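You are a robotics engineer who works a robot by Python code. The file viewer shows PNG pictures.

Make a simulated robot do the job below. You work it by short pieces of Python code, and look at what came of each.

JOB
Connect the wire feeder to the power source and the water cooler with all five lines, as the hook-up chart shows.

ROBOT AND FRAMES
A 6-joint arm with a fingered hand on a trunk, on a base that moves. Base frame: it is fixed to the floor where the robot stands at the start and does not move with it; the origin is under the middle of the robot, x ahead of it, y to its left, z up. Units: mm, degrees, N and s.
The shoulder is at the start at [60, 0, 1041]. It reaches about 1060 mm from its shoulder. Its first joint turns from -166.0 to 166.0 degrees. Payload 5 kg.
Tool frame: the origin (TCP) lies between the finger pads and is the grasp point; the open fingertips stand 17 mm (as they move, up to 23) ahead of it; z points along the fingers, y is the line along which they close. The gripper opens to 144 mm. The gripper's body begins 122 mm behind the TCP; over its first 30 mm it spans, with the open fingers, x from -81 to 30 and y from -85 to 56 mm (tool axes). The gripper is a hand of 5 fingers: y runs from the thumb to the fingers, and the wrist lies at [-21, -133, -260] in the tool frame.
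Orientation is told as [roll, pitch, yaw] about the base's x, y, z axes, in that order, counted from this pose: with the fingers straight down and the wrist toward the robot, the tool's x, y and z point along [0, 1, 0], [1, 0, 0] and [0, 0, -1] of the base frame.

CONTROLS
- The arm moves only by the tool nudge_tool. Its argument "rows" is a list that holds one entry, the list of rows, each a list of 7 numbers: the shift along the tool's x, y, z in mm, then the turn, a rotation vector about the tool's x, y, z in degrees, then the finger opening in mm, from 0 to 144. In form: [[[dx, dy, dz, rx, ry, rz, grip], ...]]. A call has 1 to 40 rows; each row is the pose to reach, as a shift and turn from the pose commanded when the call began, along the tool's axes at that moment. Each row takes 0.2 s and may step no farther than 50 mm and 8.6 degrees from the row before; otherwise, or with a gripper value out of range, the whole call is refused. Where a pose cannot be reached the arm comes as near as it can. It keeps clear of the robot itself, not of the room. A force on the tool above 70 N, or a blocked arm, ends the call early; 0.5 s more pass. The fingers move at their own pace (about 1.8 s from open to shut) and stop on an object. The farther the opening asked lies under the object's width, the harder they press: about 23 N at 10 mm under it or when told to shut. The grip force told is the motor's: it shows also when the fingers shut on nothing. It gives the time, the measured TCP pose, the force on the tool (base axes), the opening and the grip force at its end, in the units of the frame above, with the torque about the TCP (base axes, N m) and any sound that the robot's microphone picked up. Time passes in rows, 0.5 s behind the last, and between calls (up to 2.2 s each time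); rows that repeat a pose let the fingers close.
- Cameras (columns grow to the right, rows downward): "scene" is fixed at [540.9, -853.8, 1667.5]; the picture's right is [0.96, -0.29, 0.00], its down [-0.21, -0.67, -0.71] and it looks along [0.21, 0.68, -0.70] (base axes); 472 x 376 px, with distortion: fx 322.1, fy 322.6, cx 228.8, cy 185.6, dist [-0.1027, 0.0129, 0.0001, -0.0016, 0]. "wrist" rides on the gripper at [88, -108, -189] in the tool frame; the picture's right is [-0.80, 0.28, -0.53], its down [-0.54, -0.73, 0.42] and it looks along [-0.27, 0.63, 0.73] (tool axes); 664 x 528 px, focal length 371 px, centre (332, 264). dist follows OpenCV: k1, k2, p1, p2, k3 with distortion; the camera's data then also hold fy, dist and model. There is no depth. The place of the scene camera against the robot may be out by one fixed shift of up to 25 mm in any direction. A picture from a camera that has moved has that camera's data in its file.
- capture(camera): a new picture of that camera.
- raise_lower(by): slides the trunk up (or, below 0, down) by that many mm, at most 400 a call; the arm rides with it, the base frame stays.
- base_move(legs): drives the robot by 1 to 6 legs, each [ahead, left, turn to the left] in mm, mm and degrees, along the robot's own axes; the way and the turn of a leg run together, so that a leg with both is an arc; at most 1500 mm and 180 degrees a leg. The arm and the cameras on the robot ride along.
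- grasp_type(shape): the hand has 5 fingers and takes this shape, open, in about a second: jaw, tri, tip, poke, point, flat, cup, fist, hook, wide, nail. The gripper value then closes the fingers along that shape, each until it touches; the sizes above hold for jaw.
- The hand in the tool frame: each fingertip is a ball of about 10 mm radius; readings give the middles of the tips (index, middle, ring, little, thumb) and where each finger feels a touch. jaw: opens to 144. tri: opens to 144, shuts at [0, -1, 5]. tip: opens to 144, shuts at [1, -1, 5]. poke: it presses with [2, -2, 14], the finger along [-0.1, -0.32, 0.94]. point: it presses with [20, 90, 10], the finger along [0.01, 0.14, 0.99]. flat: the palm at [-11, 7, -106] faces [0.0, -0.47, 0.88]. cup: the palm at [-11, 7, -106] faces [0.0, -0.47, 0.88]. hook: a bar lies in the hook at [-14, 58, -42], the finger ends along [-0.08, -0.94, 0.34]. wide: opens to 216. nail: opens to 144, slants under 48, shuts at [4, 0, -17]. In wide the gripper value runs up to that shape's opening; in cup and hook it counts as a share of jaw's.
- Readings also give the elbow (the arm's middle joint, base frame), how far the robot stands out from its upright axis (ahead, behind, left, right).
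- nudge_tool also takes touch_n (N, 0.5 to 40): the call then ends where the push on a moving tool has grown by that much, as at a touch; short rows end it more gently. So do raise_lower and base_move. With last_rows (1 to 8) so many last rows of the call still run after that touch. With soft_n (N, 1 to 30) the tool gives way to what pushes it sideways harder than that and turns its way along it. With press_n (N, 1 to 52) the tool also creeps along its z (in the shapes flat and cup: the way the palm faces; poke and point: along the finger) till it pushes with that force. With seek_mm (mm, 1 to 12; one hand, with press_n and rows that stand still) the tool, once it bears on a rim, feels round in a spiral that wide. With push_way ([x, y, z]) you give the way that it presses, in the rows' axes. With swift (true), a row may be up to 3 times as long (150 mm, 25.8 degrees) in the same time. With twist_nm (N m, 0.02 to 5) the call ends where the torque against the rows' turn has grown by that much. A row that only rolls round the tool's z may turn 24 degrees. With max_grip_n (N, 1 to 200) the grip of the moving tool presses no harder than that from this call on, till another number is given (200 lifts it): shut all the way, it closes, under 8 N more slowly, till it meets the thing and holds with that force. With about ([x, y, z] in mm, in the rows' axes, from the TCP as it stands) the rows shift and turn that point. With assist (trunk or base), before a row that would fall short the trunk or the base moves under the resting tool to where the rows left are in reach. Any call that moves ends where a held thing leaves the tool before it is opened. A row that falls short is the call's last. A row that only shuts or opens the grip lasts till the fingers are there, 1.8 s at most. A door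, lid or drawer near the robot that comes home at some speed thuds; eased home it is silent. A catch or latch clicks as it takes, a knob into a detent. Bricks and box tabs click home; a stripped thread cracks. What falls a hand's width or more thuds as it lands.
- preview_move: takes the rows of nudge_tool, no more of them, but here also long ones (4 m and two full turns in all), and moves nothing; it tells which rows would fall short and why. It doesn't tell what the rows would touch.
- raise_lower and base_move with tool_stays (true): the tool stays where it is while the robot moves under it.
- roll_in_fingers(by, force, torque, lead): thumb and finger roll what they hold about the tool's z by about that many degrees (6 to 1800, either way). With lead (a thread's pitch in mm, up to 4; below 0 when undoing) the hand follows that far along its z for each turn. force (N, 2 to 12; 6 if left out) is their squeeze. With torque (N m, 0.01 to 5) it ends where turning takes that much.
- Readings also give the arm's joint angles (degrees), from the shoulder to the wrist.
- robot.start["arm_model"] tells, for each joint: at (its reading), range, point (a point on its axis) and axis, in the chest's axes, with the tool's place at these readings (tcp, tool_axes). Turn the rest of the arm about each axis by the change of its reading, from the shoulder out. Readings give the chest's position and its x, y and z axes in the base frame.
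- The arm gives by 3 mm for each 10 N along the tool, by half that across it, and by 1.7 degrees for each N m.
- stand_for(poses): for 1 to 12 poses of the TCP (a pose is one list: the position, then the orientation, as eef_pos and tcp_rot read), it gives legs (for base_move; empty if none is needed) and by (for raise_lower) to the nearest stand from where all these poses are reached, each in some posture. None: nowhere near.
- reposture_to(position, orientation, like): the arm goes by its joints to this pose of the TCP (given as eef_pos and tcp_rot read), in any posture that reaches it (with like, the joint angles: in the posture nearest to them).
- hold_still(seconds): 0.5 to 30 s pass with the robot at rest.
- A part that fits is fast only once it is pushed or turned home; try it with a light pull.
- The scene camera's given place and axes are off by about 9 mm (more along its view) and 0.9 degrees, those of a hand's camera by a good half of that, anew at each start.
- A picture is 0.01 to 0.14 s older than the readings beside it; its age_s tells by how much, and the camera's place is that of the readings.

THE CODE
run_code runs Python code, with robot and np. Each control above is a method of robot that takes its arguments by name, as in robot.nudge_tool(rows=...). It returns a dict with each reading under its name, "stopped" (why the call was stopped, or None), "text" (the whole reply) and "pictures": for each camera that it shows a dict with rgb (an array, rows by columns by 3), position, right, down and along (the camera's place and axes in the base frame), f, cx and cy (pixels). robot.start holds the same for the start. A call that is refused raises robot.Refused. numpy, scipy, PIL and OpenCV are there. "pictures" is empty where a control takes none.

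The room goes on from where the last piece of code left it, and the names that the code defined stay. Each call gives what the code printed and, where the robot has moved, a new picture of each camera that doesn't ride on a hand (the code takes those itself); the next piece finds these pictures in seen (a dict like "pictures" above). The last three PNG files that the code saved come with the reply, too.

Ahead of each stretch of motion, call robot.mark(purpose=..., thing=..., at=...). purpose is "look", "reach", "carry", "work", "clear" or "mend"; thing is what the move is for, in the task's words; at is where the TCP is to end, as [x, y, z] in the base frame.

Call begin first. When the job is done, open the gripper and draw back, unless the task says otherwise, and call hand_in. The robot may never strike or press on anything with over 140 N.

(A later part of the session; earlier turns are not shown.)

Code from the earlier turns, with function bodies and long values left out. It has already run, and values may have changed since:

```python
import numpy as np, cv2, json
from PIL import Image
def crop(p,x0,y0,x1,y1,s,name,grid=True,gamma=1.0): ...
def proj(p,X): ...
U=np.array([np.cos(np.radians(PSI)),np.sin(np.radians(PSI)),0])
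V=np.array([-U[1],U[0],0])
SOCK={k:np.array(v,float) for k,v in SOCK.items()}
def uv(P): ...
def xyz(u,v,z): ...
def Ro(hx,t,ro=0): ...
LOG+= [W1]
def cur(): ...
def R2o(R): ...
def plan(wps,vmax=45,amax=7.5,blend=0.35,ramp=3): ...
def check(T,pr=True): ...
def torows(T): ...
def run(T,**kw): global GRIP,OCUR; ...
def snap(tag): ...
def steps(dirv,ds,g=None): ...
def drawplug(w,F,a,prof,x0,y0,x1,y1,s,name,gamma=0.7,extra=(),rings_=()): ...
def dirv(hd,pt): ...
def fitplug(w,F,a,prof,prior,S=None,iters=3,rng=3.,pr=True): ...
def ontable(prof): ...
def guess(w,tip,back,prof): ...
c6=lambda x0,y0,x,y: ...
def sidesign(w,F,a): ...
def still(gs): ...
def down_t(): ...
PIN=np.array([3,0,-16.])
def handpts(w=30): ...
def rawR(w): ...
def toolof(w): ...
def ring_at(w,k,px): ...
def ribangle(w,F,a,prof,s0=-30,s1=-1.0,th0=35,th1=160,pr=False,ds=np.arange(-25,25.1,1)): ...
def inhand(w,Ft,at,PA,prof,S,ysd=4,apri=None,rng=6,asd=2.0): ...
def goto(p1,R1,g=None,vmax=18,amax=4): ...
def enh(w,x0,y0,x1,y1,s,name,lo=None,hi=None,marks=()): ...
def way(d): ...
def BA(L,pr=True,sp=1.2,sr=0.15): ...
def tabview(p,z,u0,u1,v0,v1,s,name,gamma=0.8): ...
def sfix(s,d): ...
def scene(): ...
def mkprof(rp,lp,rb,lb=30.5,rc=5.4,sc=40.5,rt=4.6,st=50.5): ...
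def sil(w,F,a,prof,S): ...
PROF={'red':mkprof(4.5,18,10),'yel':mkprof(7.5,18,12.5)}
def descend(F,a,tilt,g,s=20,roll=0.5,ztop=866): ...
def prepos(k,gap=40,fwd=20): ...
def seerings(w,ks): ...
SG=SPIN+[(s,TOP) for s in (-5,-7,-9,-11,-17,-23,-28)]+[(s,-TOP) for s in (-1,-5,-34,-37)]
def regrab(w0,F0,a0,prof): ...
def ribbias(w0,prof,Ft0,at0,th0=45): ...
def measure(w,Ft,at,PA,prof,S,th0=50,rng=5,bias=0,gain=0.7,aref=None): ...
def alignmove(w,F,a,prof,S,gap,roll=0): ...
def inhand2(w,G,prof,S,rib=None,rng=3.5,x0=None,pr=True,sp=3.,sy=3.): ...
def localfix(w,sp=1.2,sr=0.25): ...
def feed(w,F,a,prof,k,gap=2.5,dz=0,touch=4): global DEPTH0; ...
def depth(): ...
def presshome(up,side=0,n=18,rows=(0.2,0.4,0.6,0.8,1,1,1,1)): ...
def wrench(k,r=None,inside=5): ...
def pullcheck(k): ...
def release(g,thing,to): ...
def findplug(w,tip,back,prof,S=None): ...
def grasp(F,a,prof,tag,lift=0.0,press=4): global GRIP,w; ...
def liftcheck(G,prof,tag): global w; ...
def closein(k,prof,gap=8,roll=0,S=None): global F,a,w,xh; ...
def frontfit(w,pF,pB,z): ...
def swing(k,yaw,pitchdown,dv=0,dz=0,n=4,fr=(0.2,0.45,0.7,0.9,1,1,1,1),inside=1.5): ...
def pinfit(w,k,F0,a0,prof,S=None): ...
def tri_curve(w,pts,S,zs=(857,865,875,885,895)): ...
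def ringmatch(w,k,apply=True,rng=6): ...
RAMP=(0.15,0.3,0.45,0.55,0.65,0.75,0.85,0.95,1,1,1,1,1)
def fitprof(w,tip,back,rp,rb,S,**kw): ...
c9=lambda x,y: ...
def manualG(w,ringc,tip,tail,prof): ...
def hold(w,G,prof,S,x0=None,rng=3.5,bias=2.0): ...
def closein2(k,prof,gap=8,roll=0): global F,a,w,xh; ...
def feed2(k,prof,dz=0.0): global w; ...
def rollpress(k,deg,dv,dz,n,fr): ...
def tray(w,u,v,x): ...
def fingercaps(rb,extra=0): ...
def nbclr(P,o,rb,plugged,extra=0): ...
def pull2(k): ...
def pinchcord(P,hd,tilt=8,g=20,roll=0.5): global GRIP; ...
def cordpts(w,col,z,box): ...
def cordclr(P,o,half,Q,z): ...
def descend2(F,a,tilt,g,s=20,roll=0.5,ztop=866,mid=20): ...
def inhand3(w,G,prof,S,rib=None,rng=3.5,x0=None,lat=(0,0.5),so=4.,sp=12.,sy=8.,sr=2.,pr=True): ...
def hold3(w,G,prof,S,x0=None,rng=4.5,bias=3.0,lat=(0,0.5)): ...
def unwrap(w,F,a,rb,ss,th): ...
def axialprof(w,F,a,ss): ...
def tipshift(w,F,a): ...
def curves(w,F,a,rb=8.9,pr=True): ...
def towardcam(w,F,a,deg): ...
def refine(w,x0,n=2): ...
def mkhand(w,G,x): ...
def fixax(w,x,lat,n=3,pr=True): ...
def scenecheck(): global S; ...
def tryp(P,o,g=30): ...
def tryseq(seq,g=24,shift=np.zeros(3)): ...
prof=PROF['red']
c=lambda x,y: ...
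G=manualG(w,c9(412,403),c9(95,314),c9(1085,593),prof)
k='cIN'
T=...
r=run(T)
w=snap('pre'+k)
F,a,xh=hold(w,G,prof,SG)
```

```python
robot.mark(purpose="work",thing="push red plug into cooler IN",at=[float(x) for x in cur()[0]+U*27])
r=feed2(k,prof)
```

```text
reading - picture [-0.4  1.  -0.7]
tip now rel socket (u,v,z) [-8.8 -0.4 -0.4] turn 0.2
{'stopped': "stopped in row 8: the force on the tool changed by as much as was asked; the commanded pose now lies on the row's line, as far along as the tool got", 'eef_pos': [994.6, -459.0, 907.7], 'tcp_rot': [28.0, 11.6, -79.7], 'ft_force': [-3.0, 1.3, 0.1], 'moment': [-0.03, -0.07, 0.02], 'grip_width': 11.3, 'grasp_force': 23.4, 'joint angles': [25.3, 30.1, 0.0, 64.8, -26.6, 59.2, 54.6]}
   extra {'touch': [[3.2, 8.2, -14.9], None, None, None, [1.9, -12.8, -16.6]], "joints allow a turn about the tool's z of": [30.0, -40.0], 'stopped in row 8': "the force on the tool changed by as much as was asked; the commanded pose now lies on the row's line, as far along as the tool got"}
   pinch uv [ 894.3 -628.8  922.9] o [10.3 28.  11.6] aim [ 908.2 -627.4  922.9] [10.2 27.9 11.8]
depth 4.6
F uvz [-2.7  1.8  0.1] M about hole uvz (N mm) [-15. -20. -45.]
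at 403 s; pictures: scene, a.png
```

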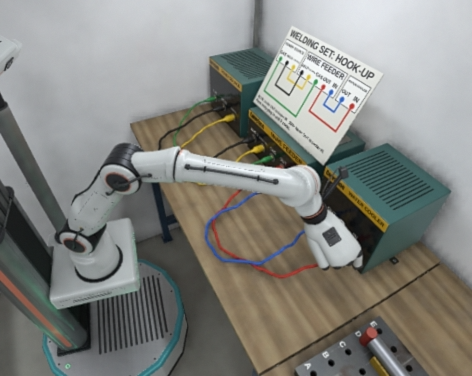

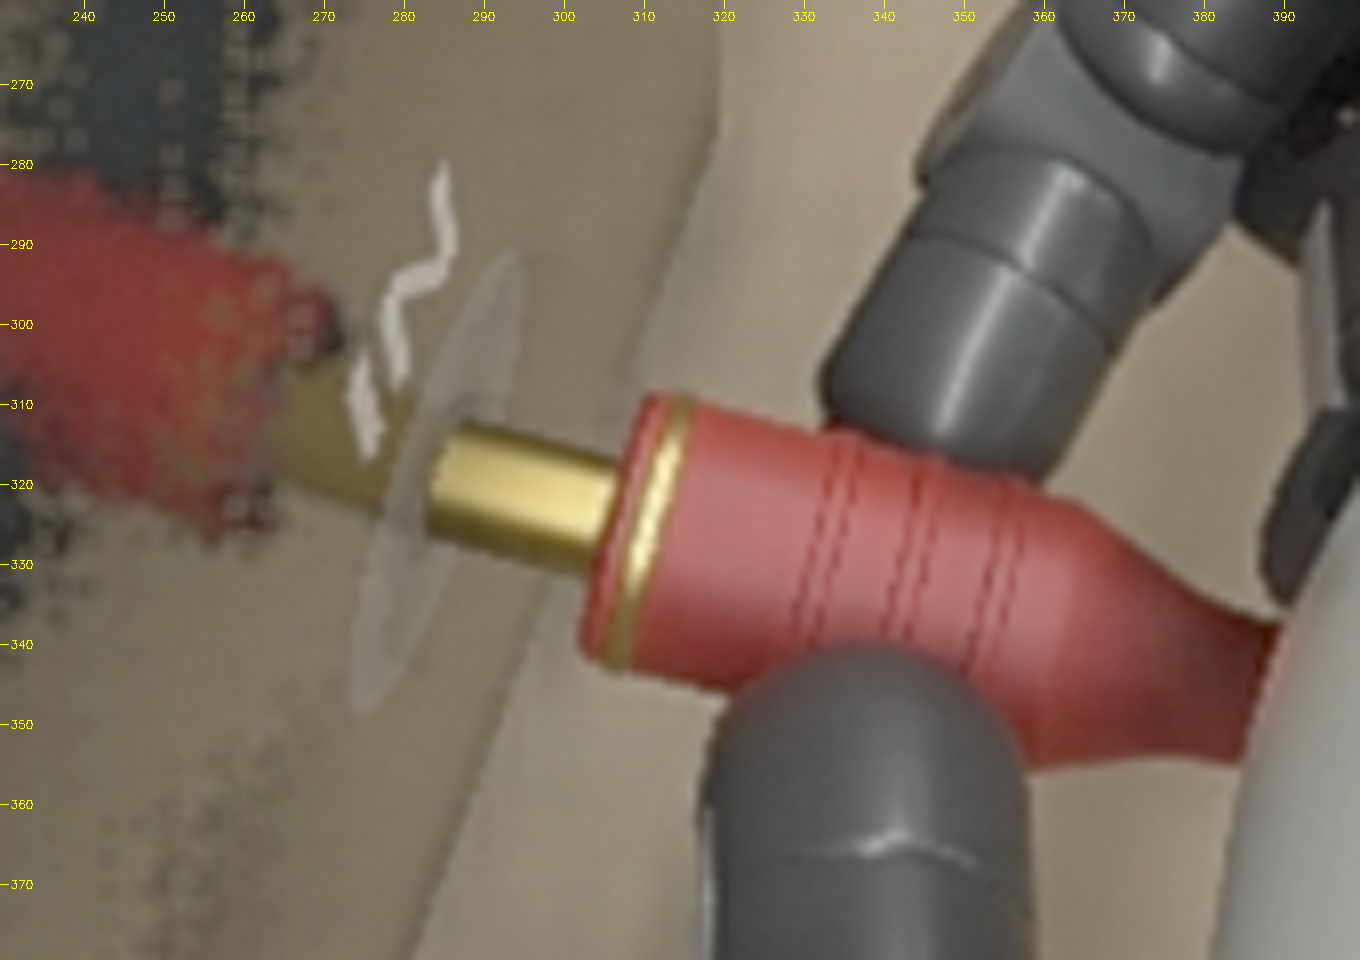

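```python
r=presshome(2.3,1.6,n=23,rows=RAMP[:12]+(1,1,1)); wrench(k)
w=snap('home'+k); crop(w,230,260,400,380,8,'a.png',gamma=0.6)
```

```text
{'stopped': None, 'eef_pos': [1008.2, -456.8, 911.5], 'tcp_rot': [28.3, 11.7, -80.0], 'ft_force': [-21.5, -0.2, 2.5], 'moment': [0.03, -0.26, -0.15], 'grip_width': 12.3, 'grasp_force': 22.9, 'joint angles': [24.5, 32.3, 0.0, 61.2, -27.6, 61.1, 55.1]}
   extra {'mean force': [-20.37, -0.52, 0.07], 'touch': [[3.1, 7.1, -15.7], None, None, None, [-1.8, -11.1, -17.1]], "joints allow a turn about the tool's z of": [20.0, -40.0]}
moved [13.8 -0.2  3.8] force uvz [-21.2   3.6   2.5] depth 18.3 heard None
F uvz [-21.2   3.6   2.5] M about hole uvz (N mm) [  22.   24. -235.]
at 407 s; pictures: scene, a.png
```

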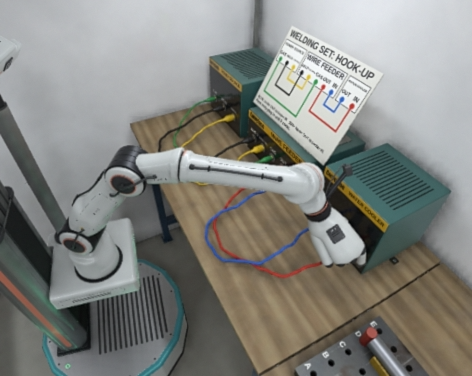

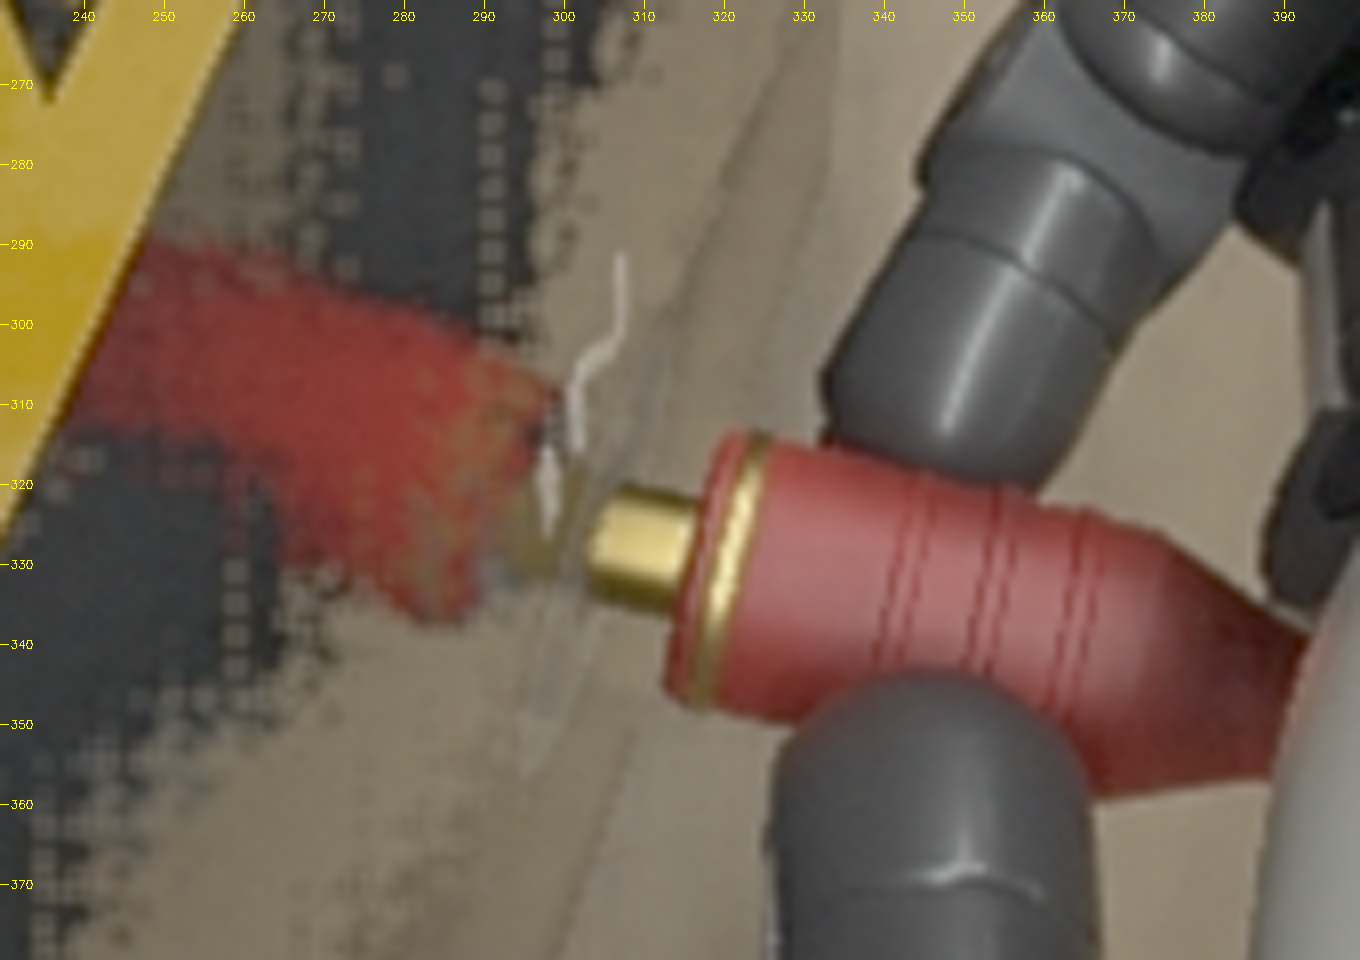

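```python
r=presshome(0.0,2.2,n=23,rows=(0.3,0.6,0.85,1,1,1,1,1,1,1,1)); wrench(k)
w=snap('home'+k); crop(w,230,260,400,380,8,'a.png',gamma=0.6)
```

```text
{'stopped': None, 'eef_pos': [1010.8, -455.4, 912.3], 'tcp_rot': [28.2, 11.8, -80.3], 'ft_force': [-20.8, -3.9, 0.9], 'moment': [0.06, -0.28, -0.15], 'grip_width': 12.4, 'grasp_force': 22.7, 'joint angles': [24.2, 32.8, 0.0, 60.2, -28.0, 61.8, 55.3]}
   extra {'mean force': [-19.91, -4.26, 0.81], 'touch': [[3.1, 7.0, -14.9], None, None, None, [-2.2, -11.3, -18.0]], "joints allow a turn about the tool's z of": [20.0, -40.0]}
moved [2.8 0.9 0.8] force uvz [-21.2  -0.2   0.9] depth 21.2 heard None
F uvz [-21.2  -0.2   0.9] M about hole uvz (N mm) [   9.  -57. -132.]
at 409 s; pictures: scene, a.png
```

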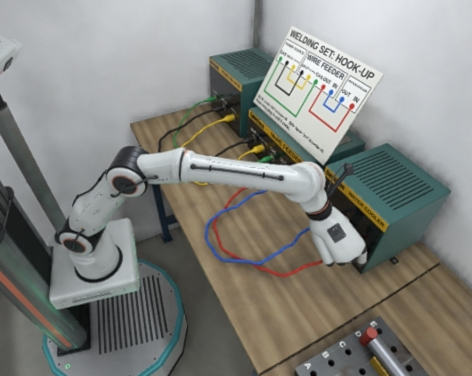

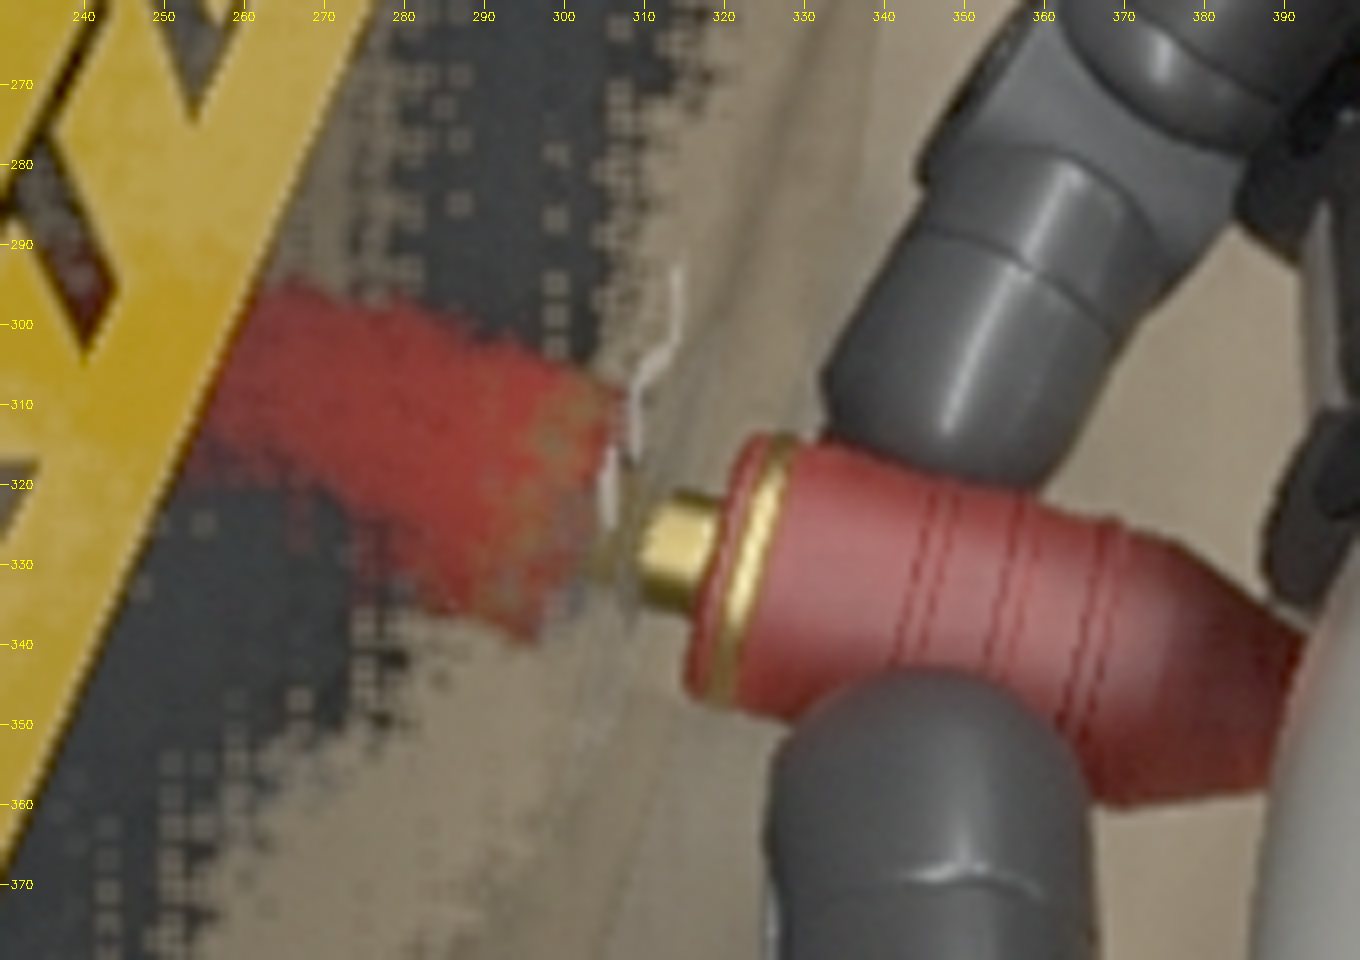

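```python
r=presshome(-0.2,2.0,n=25,rows=(0.4,0.8,1,1,1,1,1,1,1,1)); wrench(k)
w=snap('home'+k); crop(w,230,260,400,380,8,'a.png',gamma=0.6)
```

```text
{'stopped': None, 'eef_pos': [1015.8, -453.6, 912.4], 'tcp_rot': [28.1, 11.7, -80.1], 'ft_force': [-21.8, -5.4, 1.6], 'moment': [0.09, -0.23, -0.22], 'grip_width': 12.9, 'grasp_force': 22.9, 'joint angles': [23.8, 33.8, 0.0, 58.7, -28.6, 62.5, 55.6]}
   extra {'mean force': [-20.4, -4.93, 1.67], 'touch': [[4.4, 8.0, -14.0], None, None, None, [-2.4, -10.2, -17.8]], "joints allow a turn about the tool's z of": [20.0, -40.0], 'heard': 'snap'}
moved [5.2 0.9 0.1] force uvz [-22.4  -1.5   1.6] depth 26.4 heard snap
F uvz [-22.4  -1.5   1.6] M about hole uvz (N mm) [  36.    3. -164.]
at 411 s; pictures: scene, a.png
```

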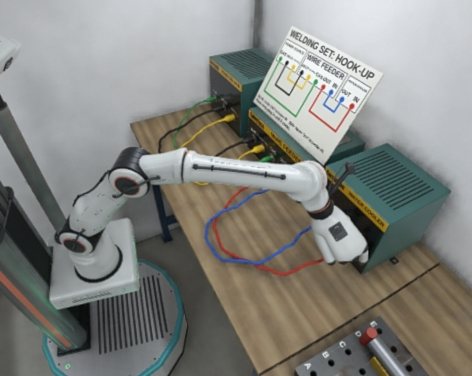

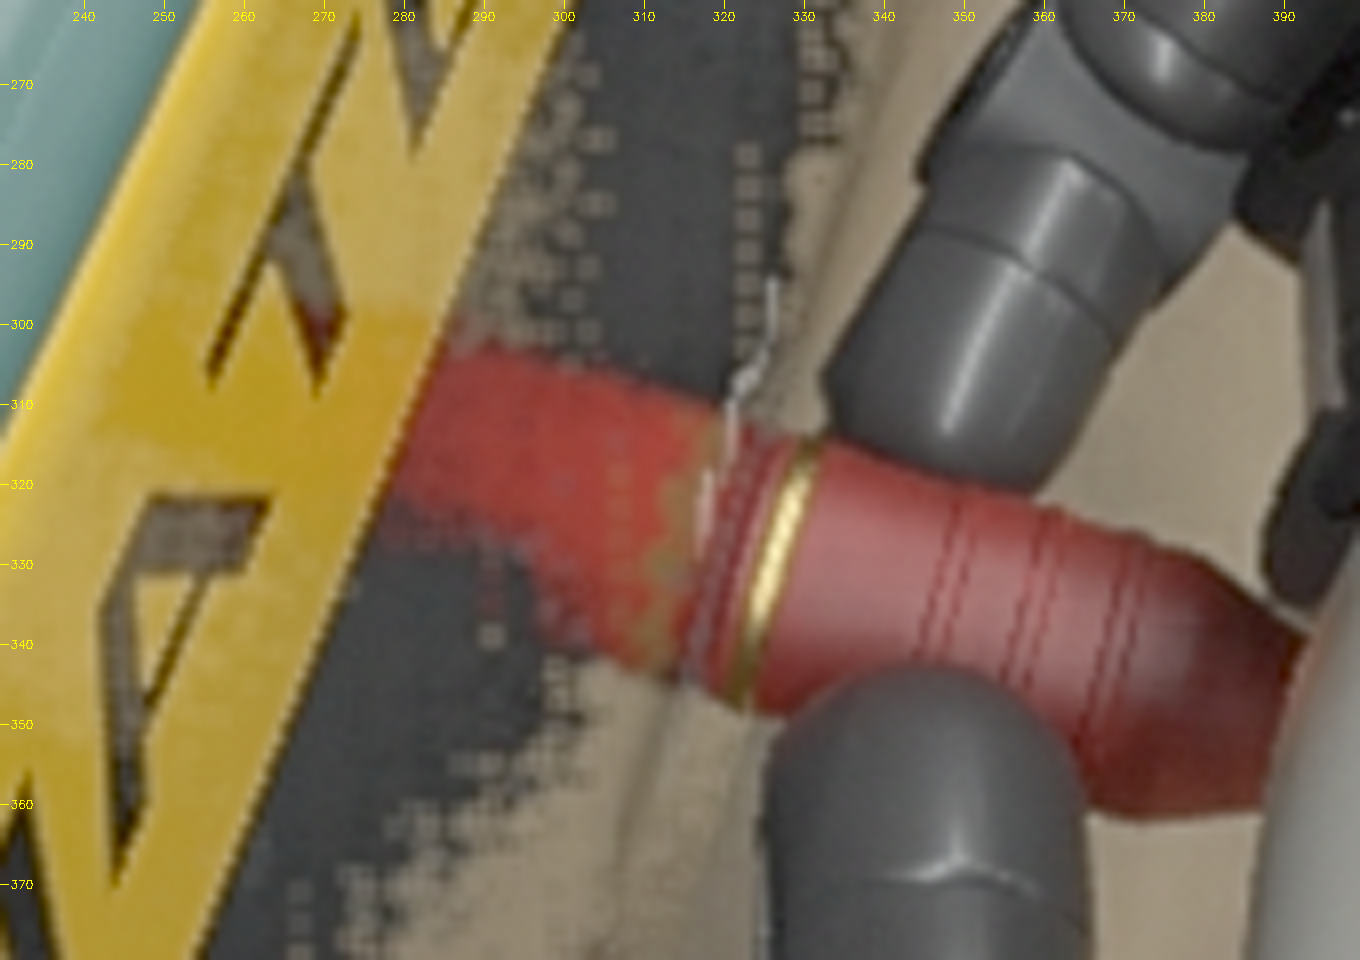

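```python
r=pull2(k)
w=snap('pull'+k); crop(w,230,260,400,380,8,'a.png',gamma=0.6)
```

```text
{'stopped': None, 'eef_pos': [1014.4, -453.2, 911.9], 'tcp_rot': [28.0, 11.6, -79.9], 'ft_force': [4.4, -5.2, 3.1], 'moment': [0.01, 0.1, -0.01], 'grip_width': 12.2, 'grasp_force': 23.2, 'joint angles': [24.0, 32.9, 0.0, 60.0, -28.1, 61.9, 55.0]}
   extra {'mean force': [4.16, -5.44, 2.58], 'touch': [[4.6, 7.7, -13.7], None, None, None, [0.9, -10.6, -17.5]], "joints allow a turn about the tool's z of": [30.0, -40.0]}
   pinch uv [ 914.8 -626.5  927.1] o [10.1 28.  11.6] aim [ 904.7 -627.3  927.9] [ 9.9 28.1 11.7]
pull: moved [-1.3  0.6 -0.5] mean force uvz [ 3.1 -6.1  2.6] heard None
at 412 s; pictures: scene, a.png
```

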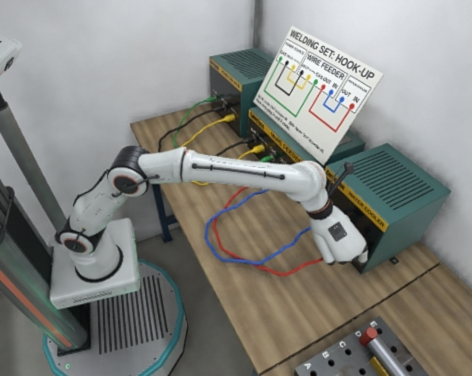

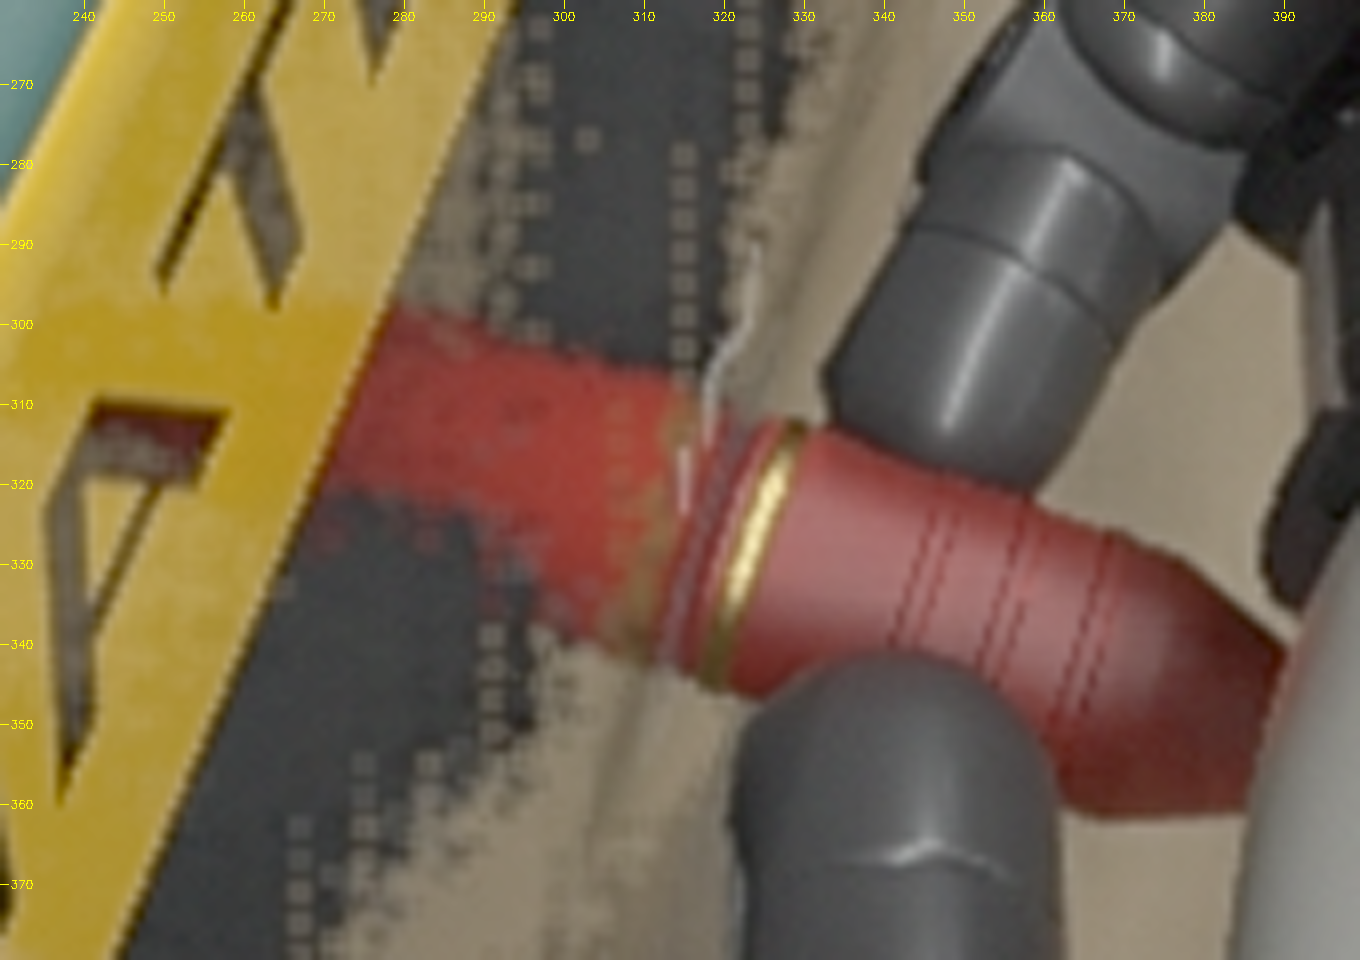

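```python
Pend=xyz(660,-600,1020)
robot.mark(purpose="clear",thing="red plug in cooler IN (job done, draw back)",at=[float(x) for x in Pend-Ro(10,16,8)@PIN])
r=run(steps(-V*1.0-U*1.0,[1],g=36)); print(r['fingertips'])
p,R=cur(); P0=p+R@PIN; o0=R2o(R); W1=P0-R[:,2]*62-U*6
T=plan([(W1,o0,38),(Pend,(10,16,8),100)],vmax=45)
ms,E,cm=check(T); assert E<1 and cm[0]>2
r=run(T)
Ss=[scene() for i in range(8)]; S=dict(Ss[0]); S['rgb']=np.mean([s['rgb'] for s in Ss],0).astype(np.uint8)
def marks(x0,y0,x1,y1,s,name):
    crop(S,x0,y0,x1,y1,s,name,gamma=0.6); im=np.array(Image.open(name))
    for kk in SOCK:
        for d in (0,30.5,50.5):
            q=(proj(S,SOCK[kk]-U*d)-[x0,y0]+.5)*s; cv2.drawMarker(im,tuple(int(t) for t in q),(255,255,255),cv2.MARKER_CROSS,7,1)
    Image.fromarray(im).save(name)
marks(180,85,310,195,10,'a.png'); crop(S,120,20,460,300,4,'b.png',grid=False,gamma=0.75)
w=snap('end'); Image.fromarray(w['rgb']).save('w.png')
```

```text
{'stopped': None, 'eef_pos': [1012.3, -451.4, 911.4], 'tcp_rot': [27.8, 11.7, -79.7], 'ft_force': [1.5, -1.0, 1.2], 'moment': [0.02, 0.02, -0.06], 'grip_width': 14.7, 'grasp_force': 0.1, 'joint angles': [24.0, 32.7, 0.0, 60.4, -28.0, 61.8, 54.9]}
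   extra {'touch': [[4.5, 9.5, -14.2], None, None, None, [-0.7, -10.9, -16.9]], "joints allow a turn about the tool's z of": [30.0, -40.0]}
   pinch uv [ 913.1 -624.4  926.6] o [10.3 27.8 11.7] aim [ 913.8 -627.5  927.1] [10.1 28.  11.6]
[[4.1, 15.9, -16.6], [-11.6, -2.4, -83.6], [-35.8, -6.6, -93.4], [-52.8, -8.1, -100.5], [0.7, -21.2, -18.9]]
rows 9 maxstep 6 err 0.0 q5min 63 clear (17.0, 'cooler', 5) qend [ 35.   1.  88. -33.  72.  34.]
{'stopped': None, 'eef_pos': [754.6, -474.7, 1003.7], 'tcp_rot': [16.4, 8.5, -80.0], 'ft_force': [-0.3, 0.1, 0.1], 'moment': [-0.01, 0.04, -0.03], 'grip_width': 97.0, 'grasp_force': 0.0, 'joint angles': [35.5, 0.7, 0.0, 87.7, -31.7, 72.3, 33.6]}
   extra {"joints allow a turn about the tool's z of": [70.0, -150.0]}
   pinch uv [ 658.5 -601.6 1019.7] o [10.  16.4  8.5] aim [ 660. -600. 1020.] [10. 16.  8.]
at 416 s; pictures: scene, a.png, b.png, w.png
```

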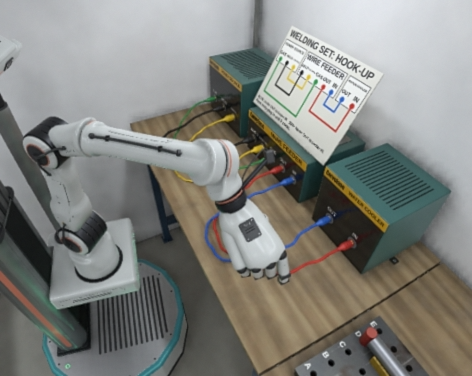

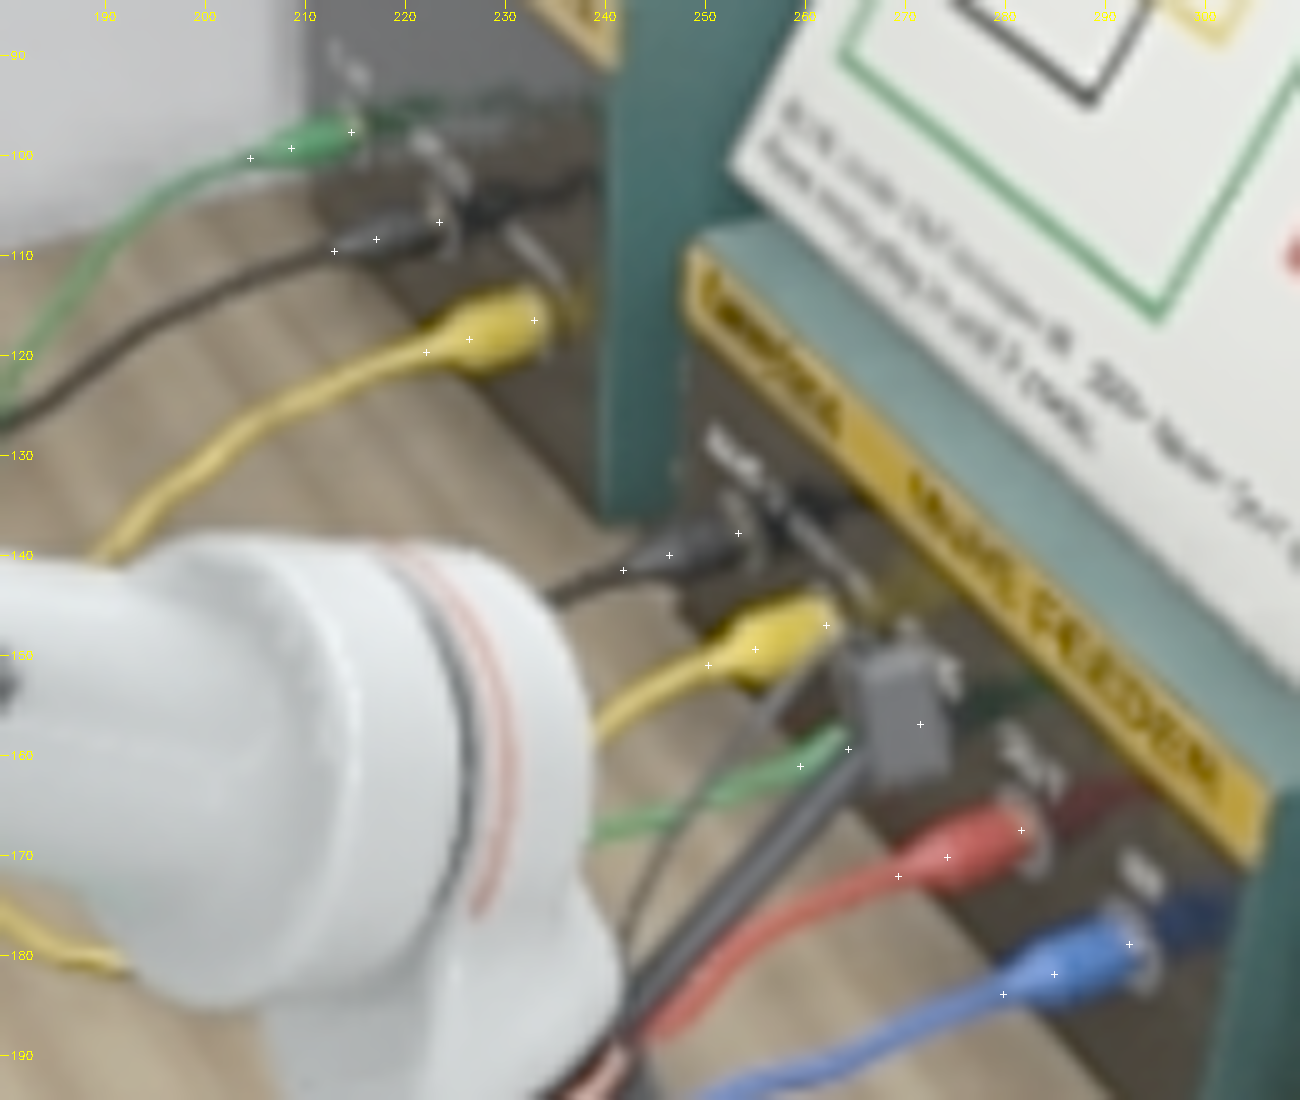

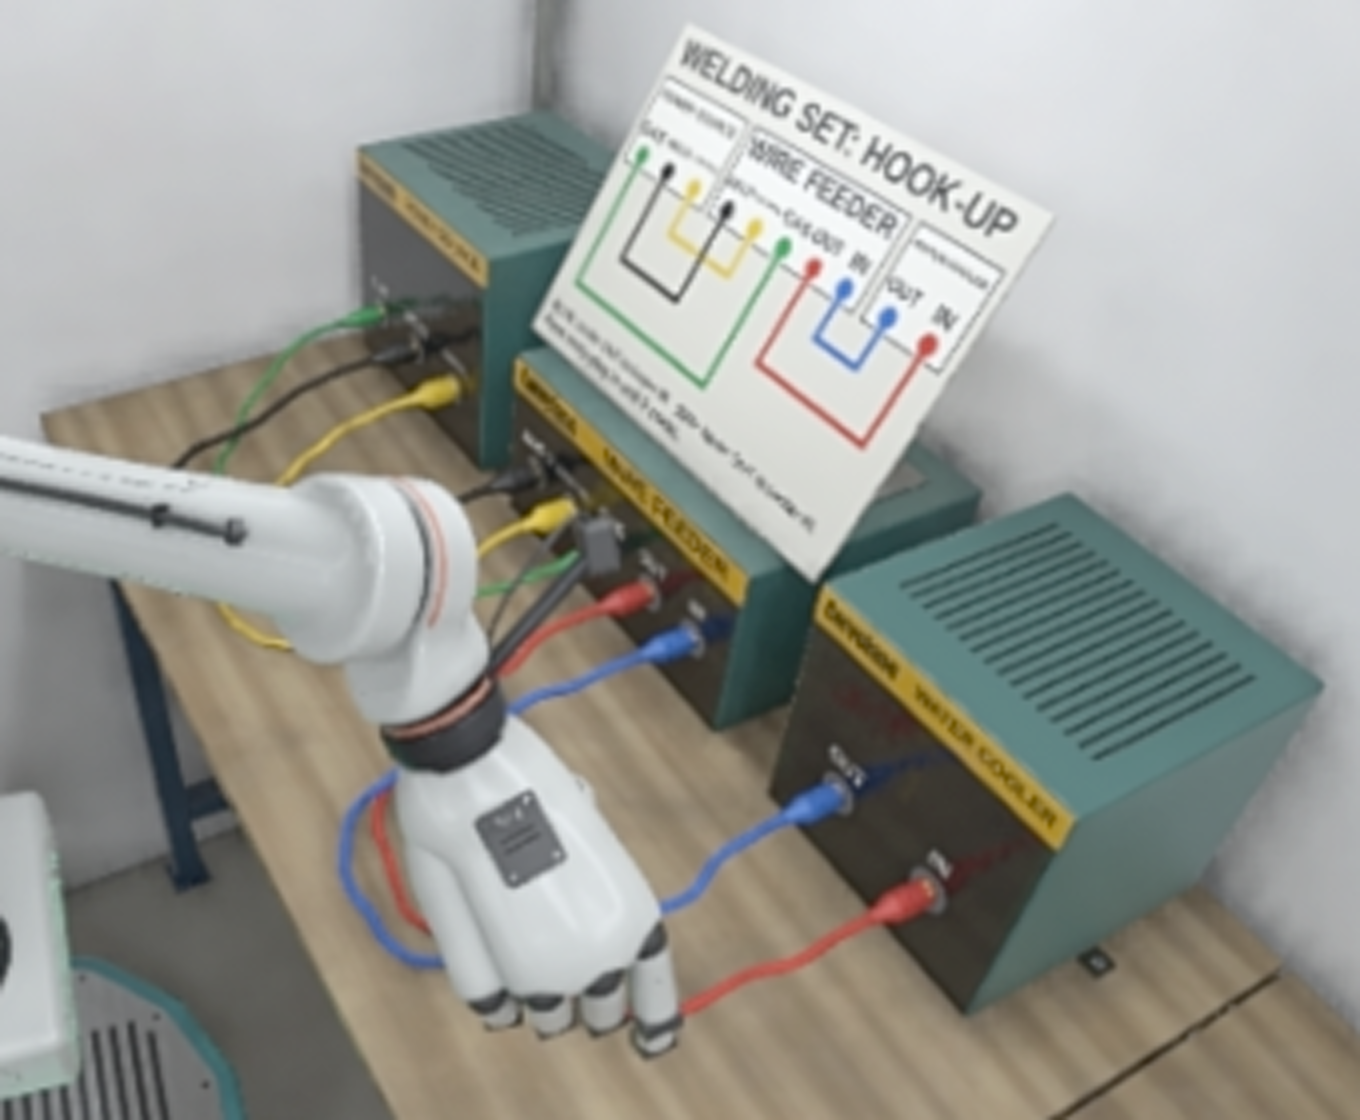

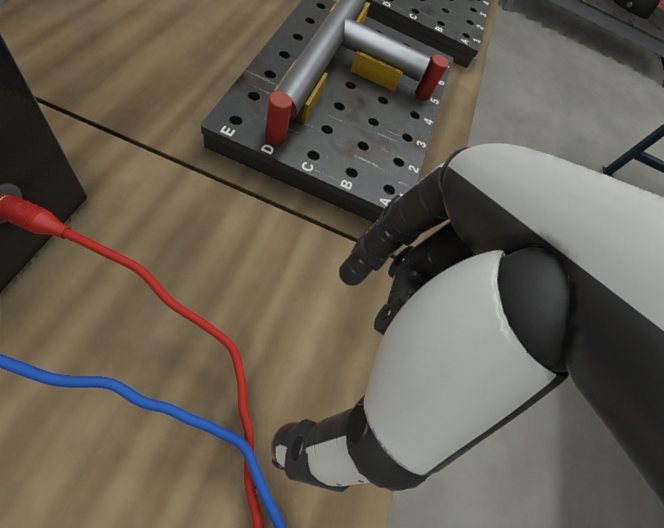

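```python
drawplug(w,SOCK['cIN'],U,PROF['red'],0,170,110,260,11,'a.png',gamma=0.6,rings_=[SOCK['cIN']])
marks(300,200,370,265,16,'b.png')
# green at feeder GAS: its tail in the scene picture against the flush position
print({kk:np.round(proj(S,SOCK[kk])).tolist() for kk in SOCK})
```

```text
{'psGAS': [215.0, 98.0], 'psWELD': [223.0, 107.0], 'psCTRL': [233.0, 117.0], 'fWELD': [253.0, 138.0], 'fCTRL': [262.0, 147.0], 'fGAS': [272.0, 157.0], 'fOUT': [282.0, 168.0], 'fIN': [292.0, 179.0], 'cOUT': [329.0, 218.0], 'cIN': [351.0, 242.0]}
at 416 s; pictures: a.png, b.png
```

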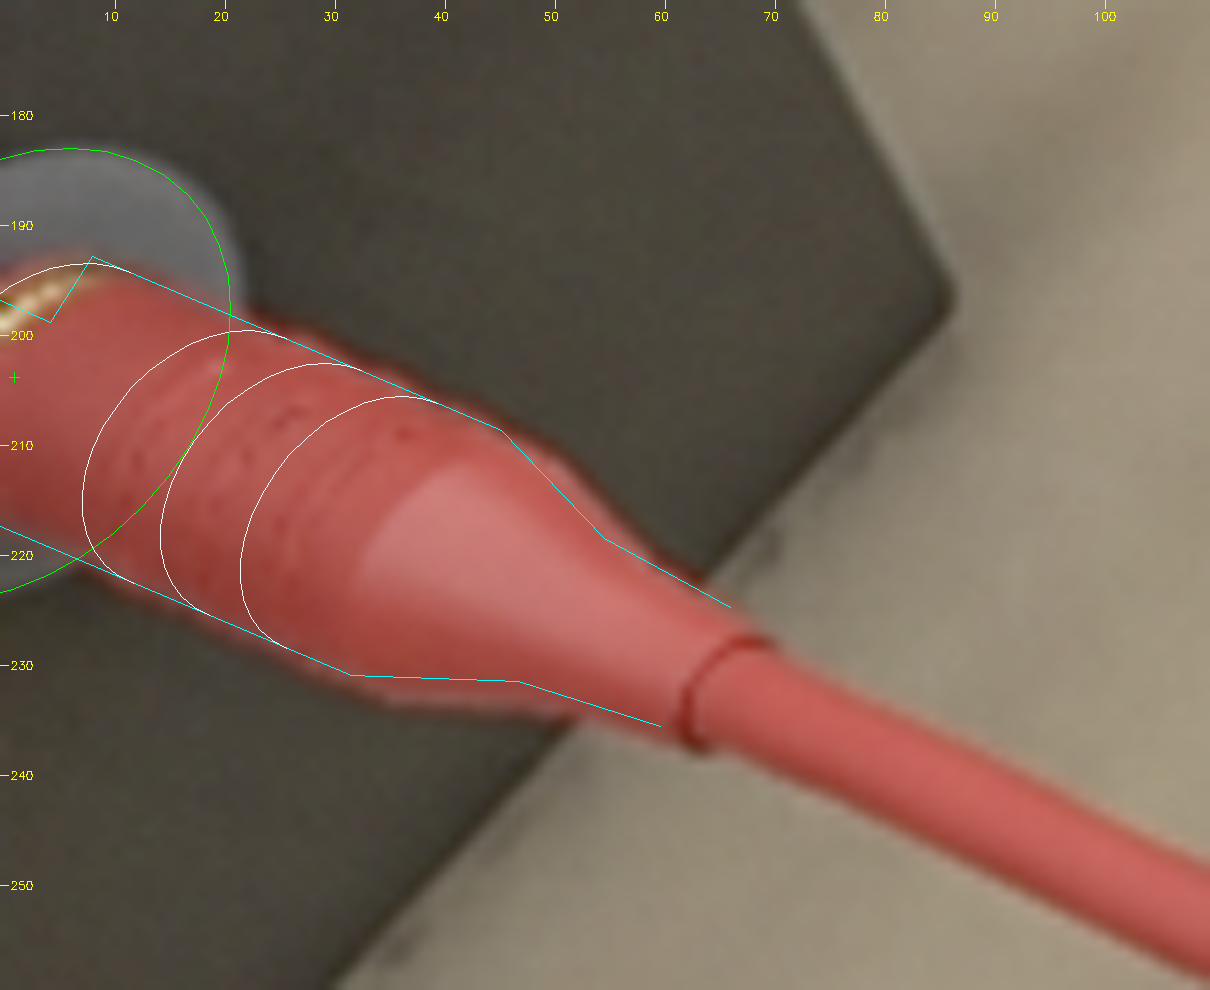

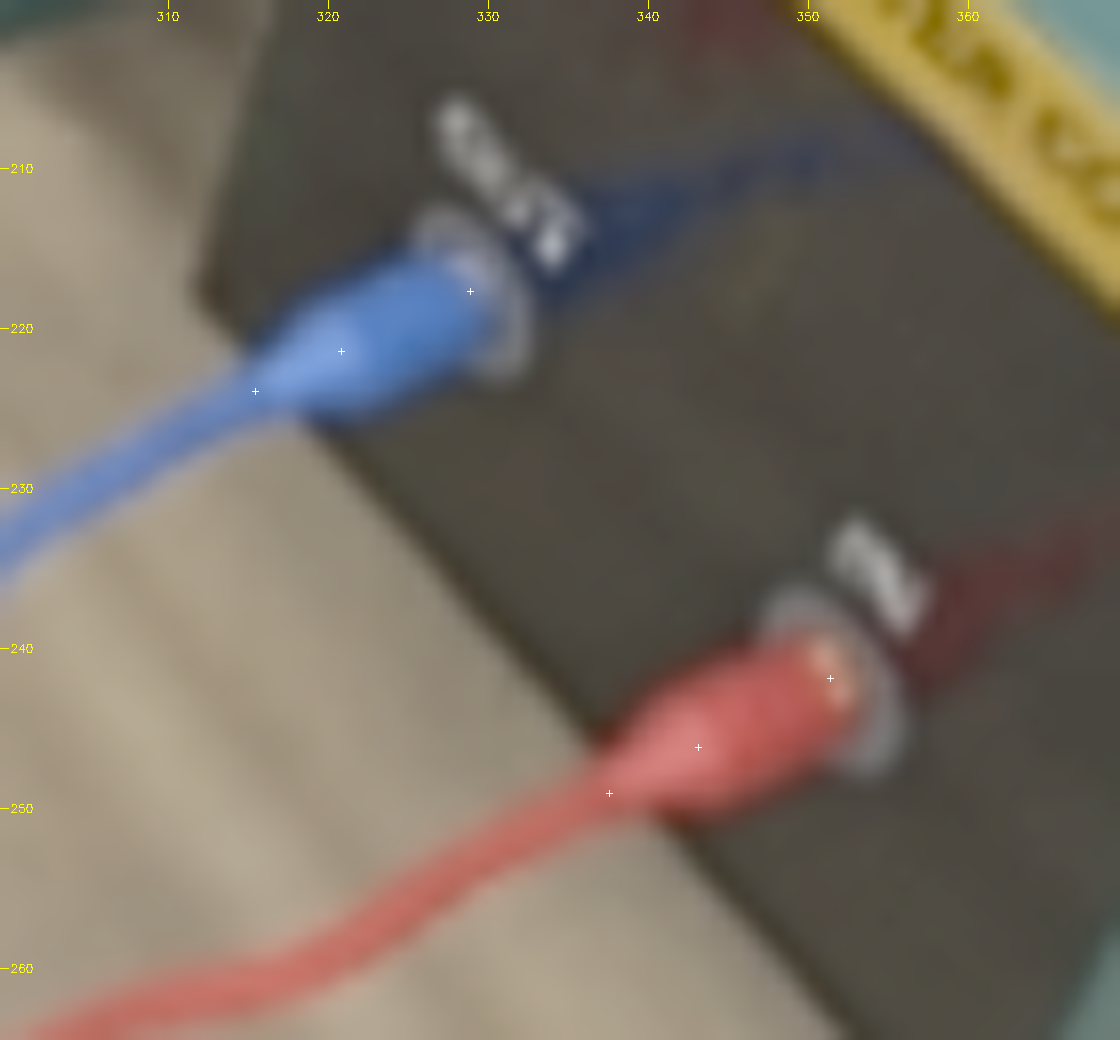

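```python
def seat(w,kk,col,name=None):
    w=dict(w); b=ringmatch(w,kk,rng=3); pr=PROF[col]; rb=pr[5,1]
    ss=np.arange(-42,3,0.1); th=np.radians(np.arange(50,131,5.)); I=unwrap(w,SOCK[kk],U,rb+0.1,ss,th)
    return I
wp=[x for x in LOG if x['tag']=='prefGAS'][-1]; wq=[x for x in LOG if x['tag']=='prefWELD'][-1]; wr=[x for x in LOG if x['tag']=='precIN'][-1]; wu=[x for x in LOG if x['tag']=='pullcIN'][-1]
ims=[seat(w,'cIN','red'),seat(wp,'fOUT','red'),seat(wq,'fOUT','red'),seat(wp,'fIN','blu'),seat(wr,'cOUT','blu')]
im=cv2.resize(np.clip(np.concatenate(ims,0),0,255).astype(np.uint8),None,fx=3,fy=8,interpolation=cv2.INTER_CUBIC); im=((im/255.)**0.7*255).astype(np.uint8).copy()
for s in range(-40,3,5): x=int((s+42)*30); cv2.line(im,(x,0),(x,10),(255,255,0),1); cv2.putText(im,str(s),(x-10,24),cv2.FONT_HERSHEY_SIMPLEX,0.45,(255,255,0),1)
Image.fromarray(im).save('a.png')
```

```text
ring match score 0.030 shift u 1.00 v 1.00
ring match score 0.053 shift u 0.50 v 0.75
ring match score 0.067 shift u -1.50 v 0.25
ring match score 0.054 shift u 0.50 v 1.00
ring match score 0.050 shift u 0.75 v -0.25
at 416 s; pictures: a.png
```

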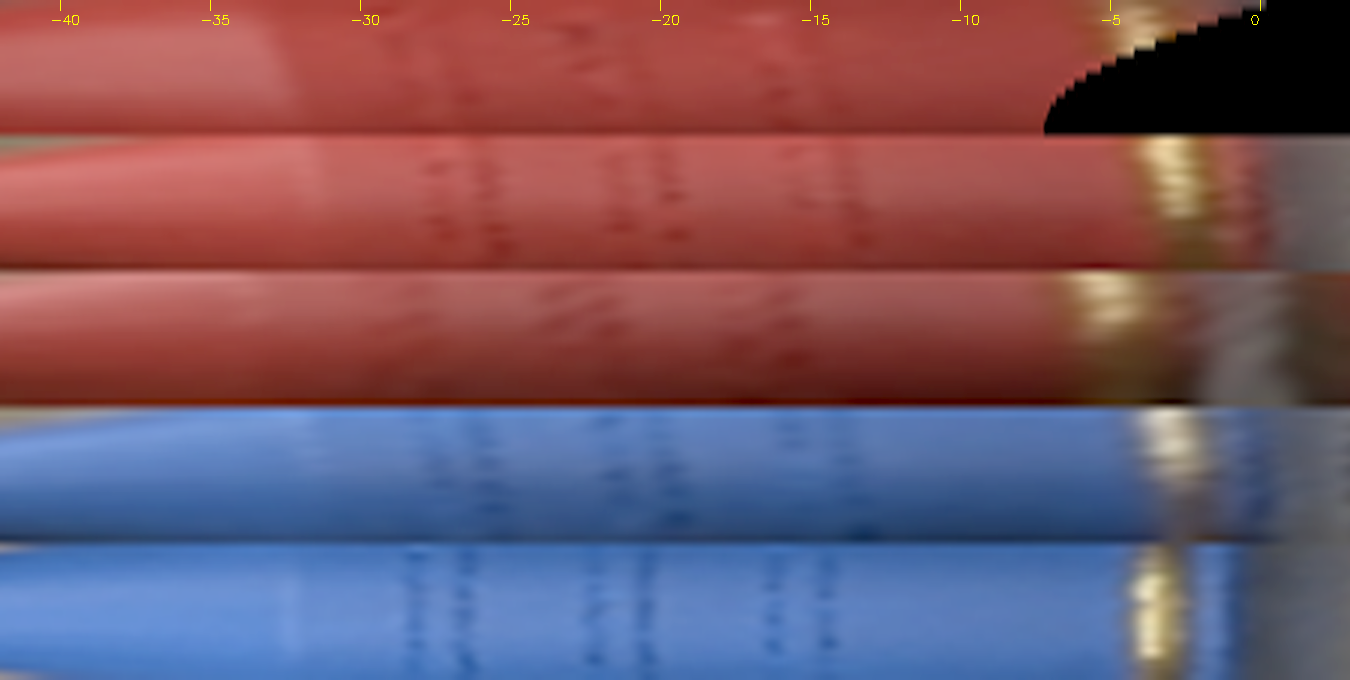

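Request:
hand_in()

```text
Handed in.
```

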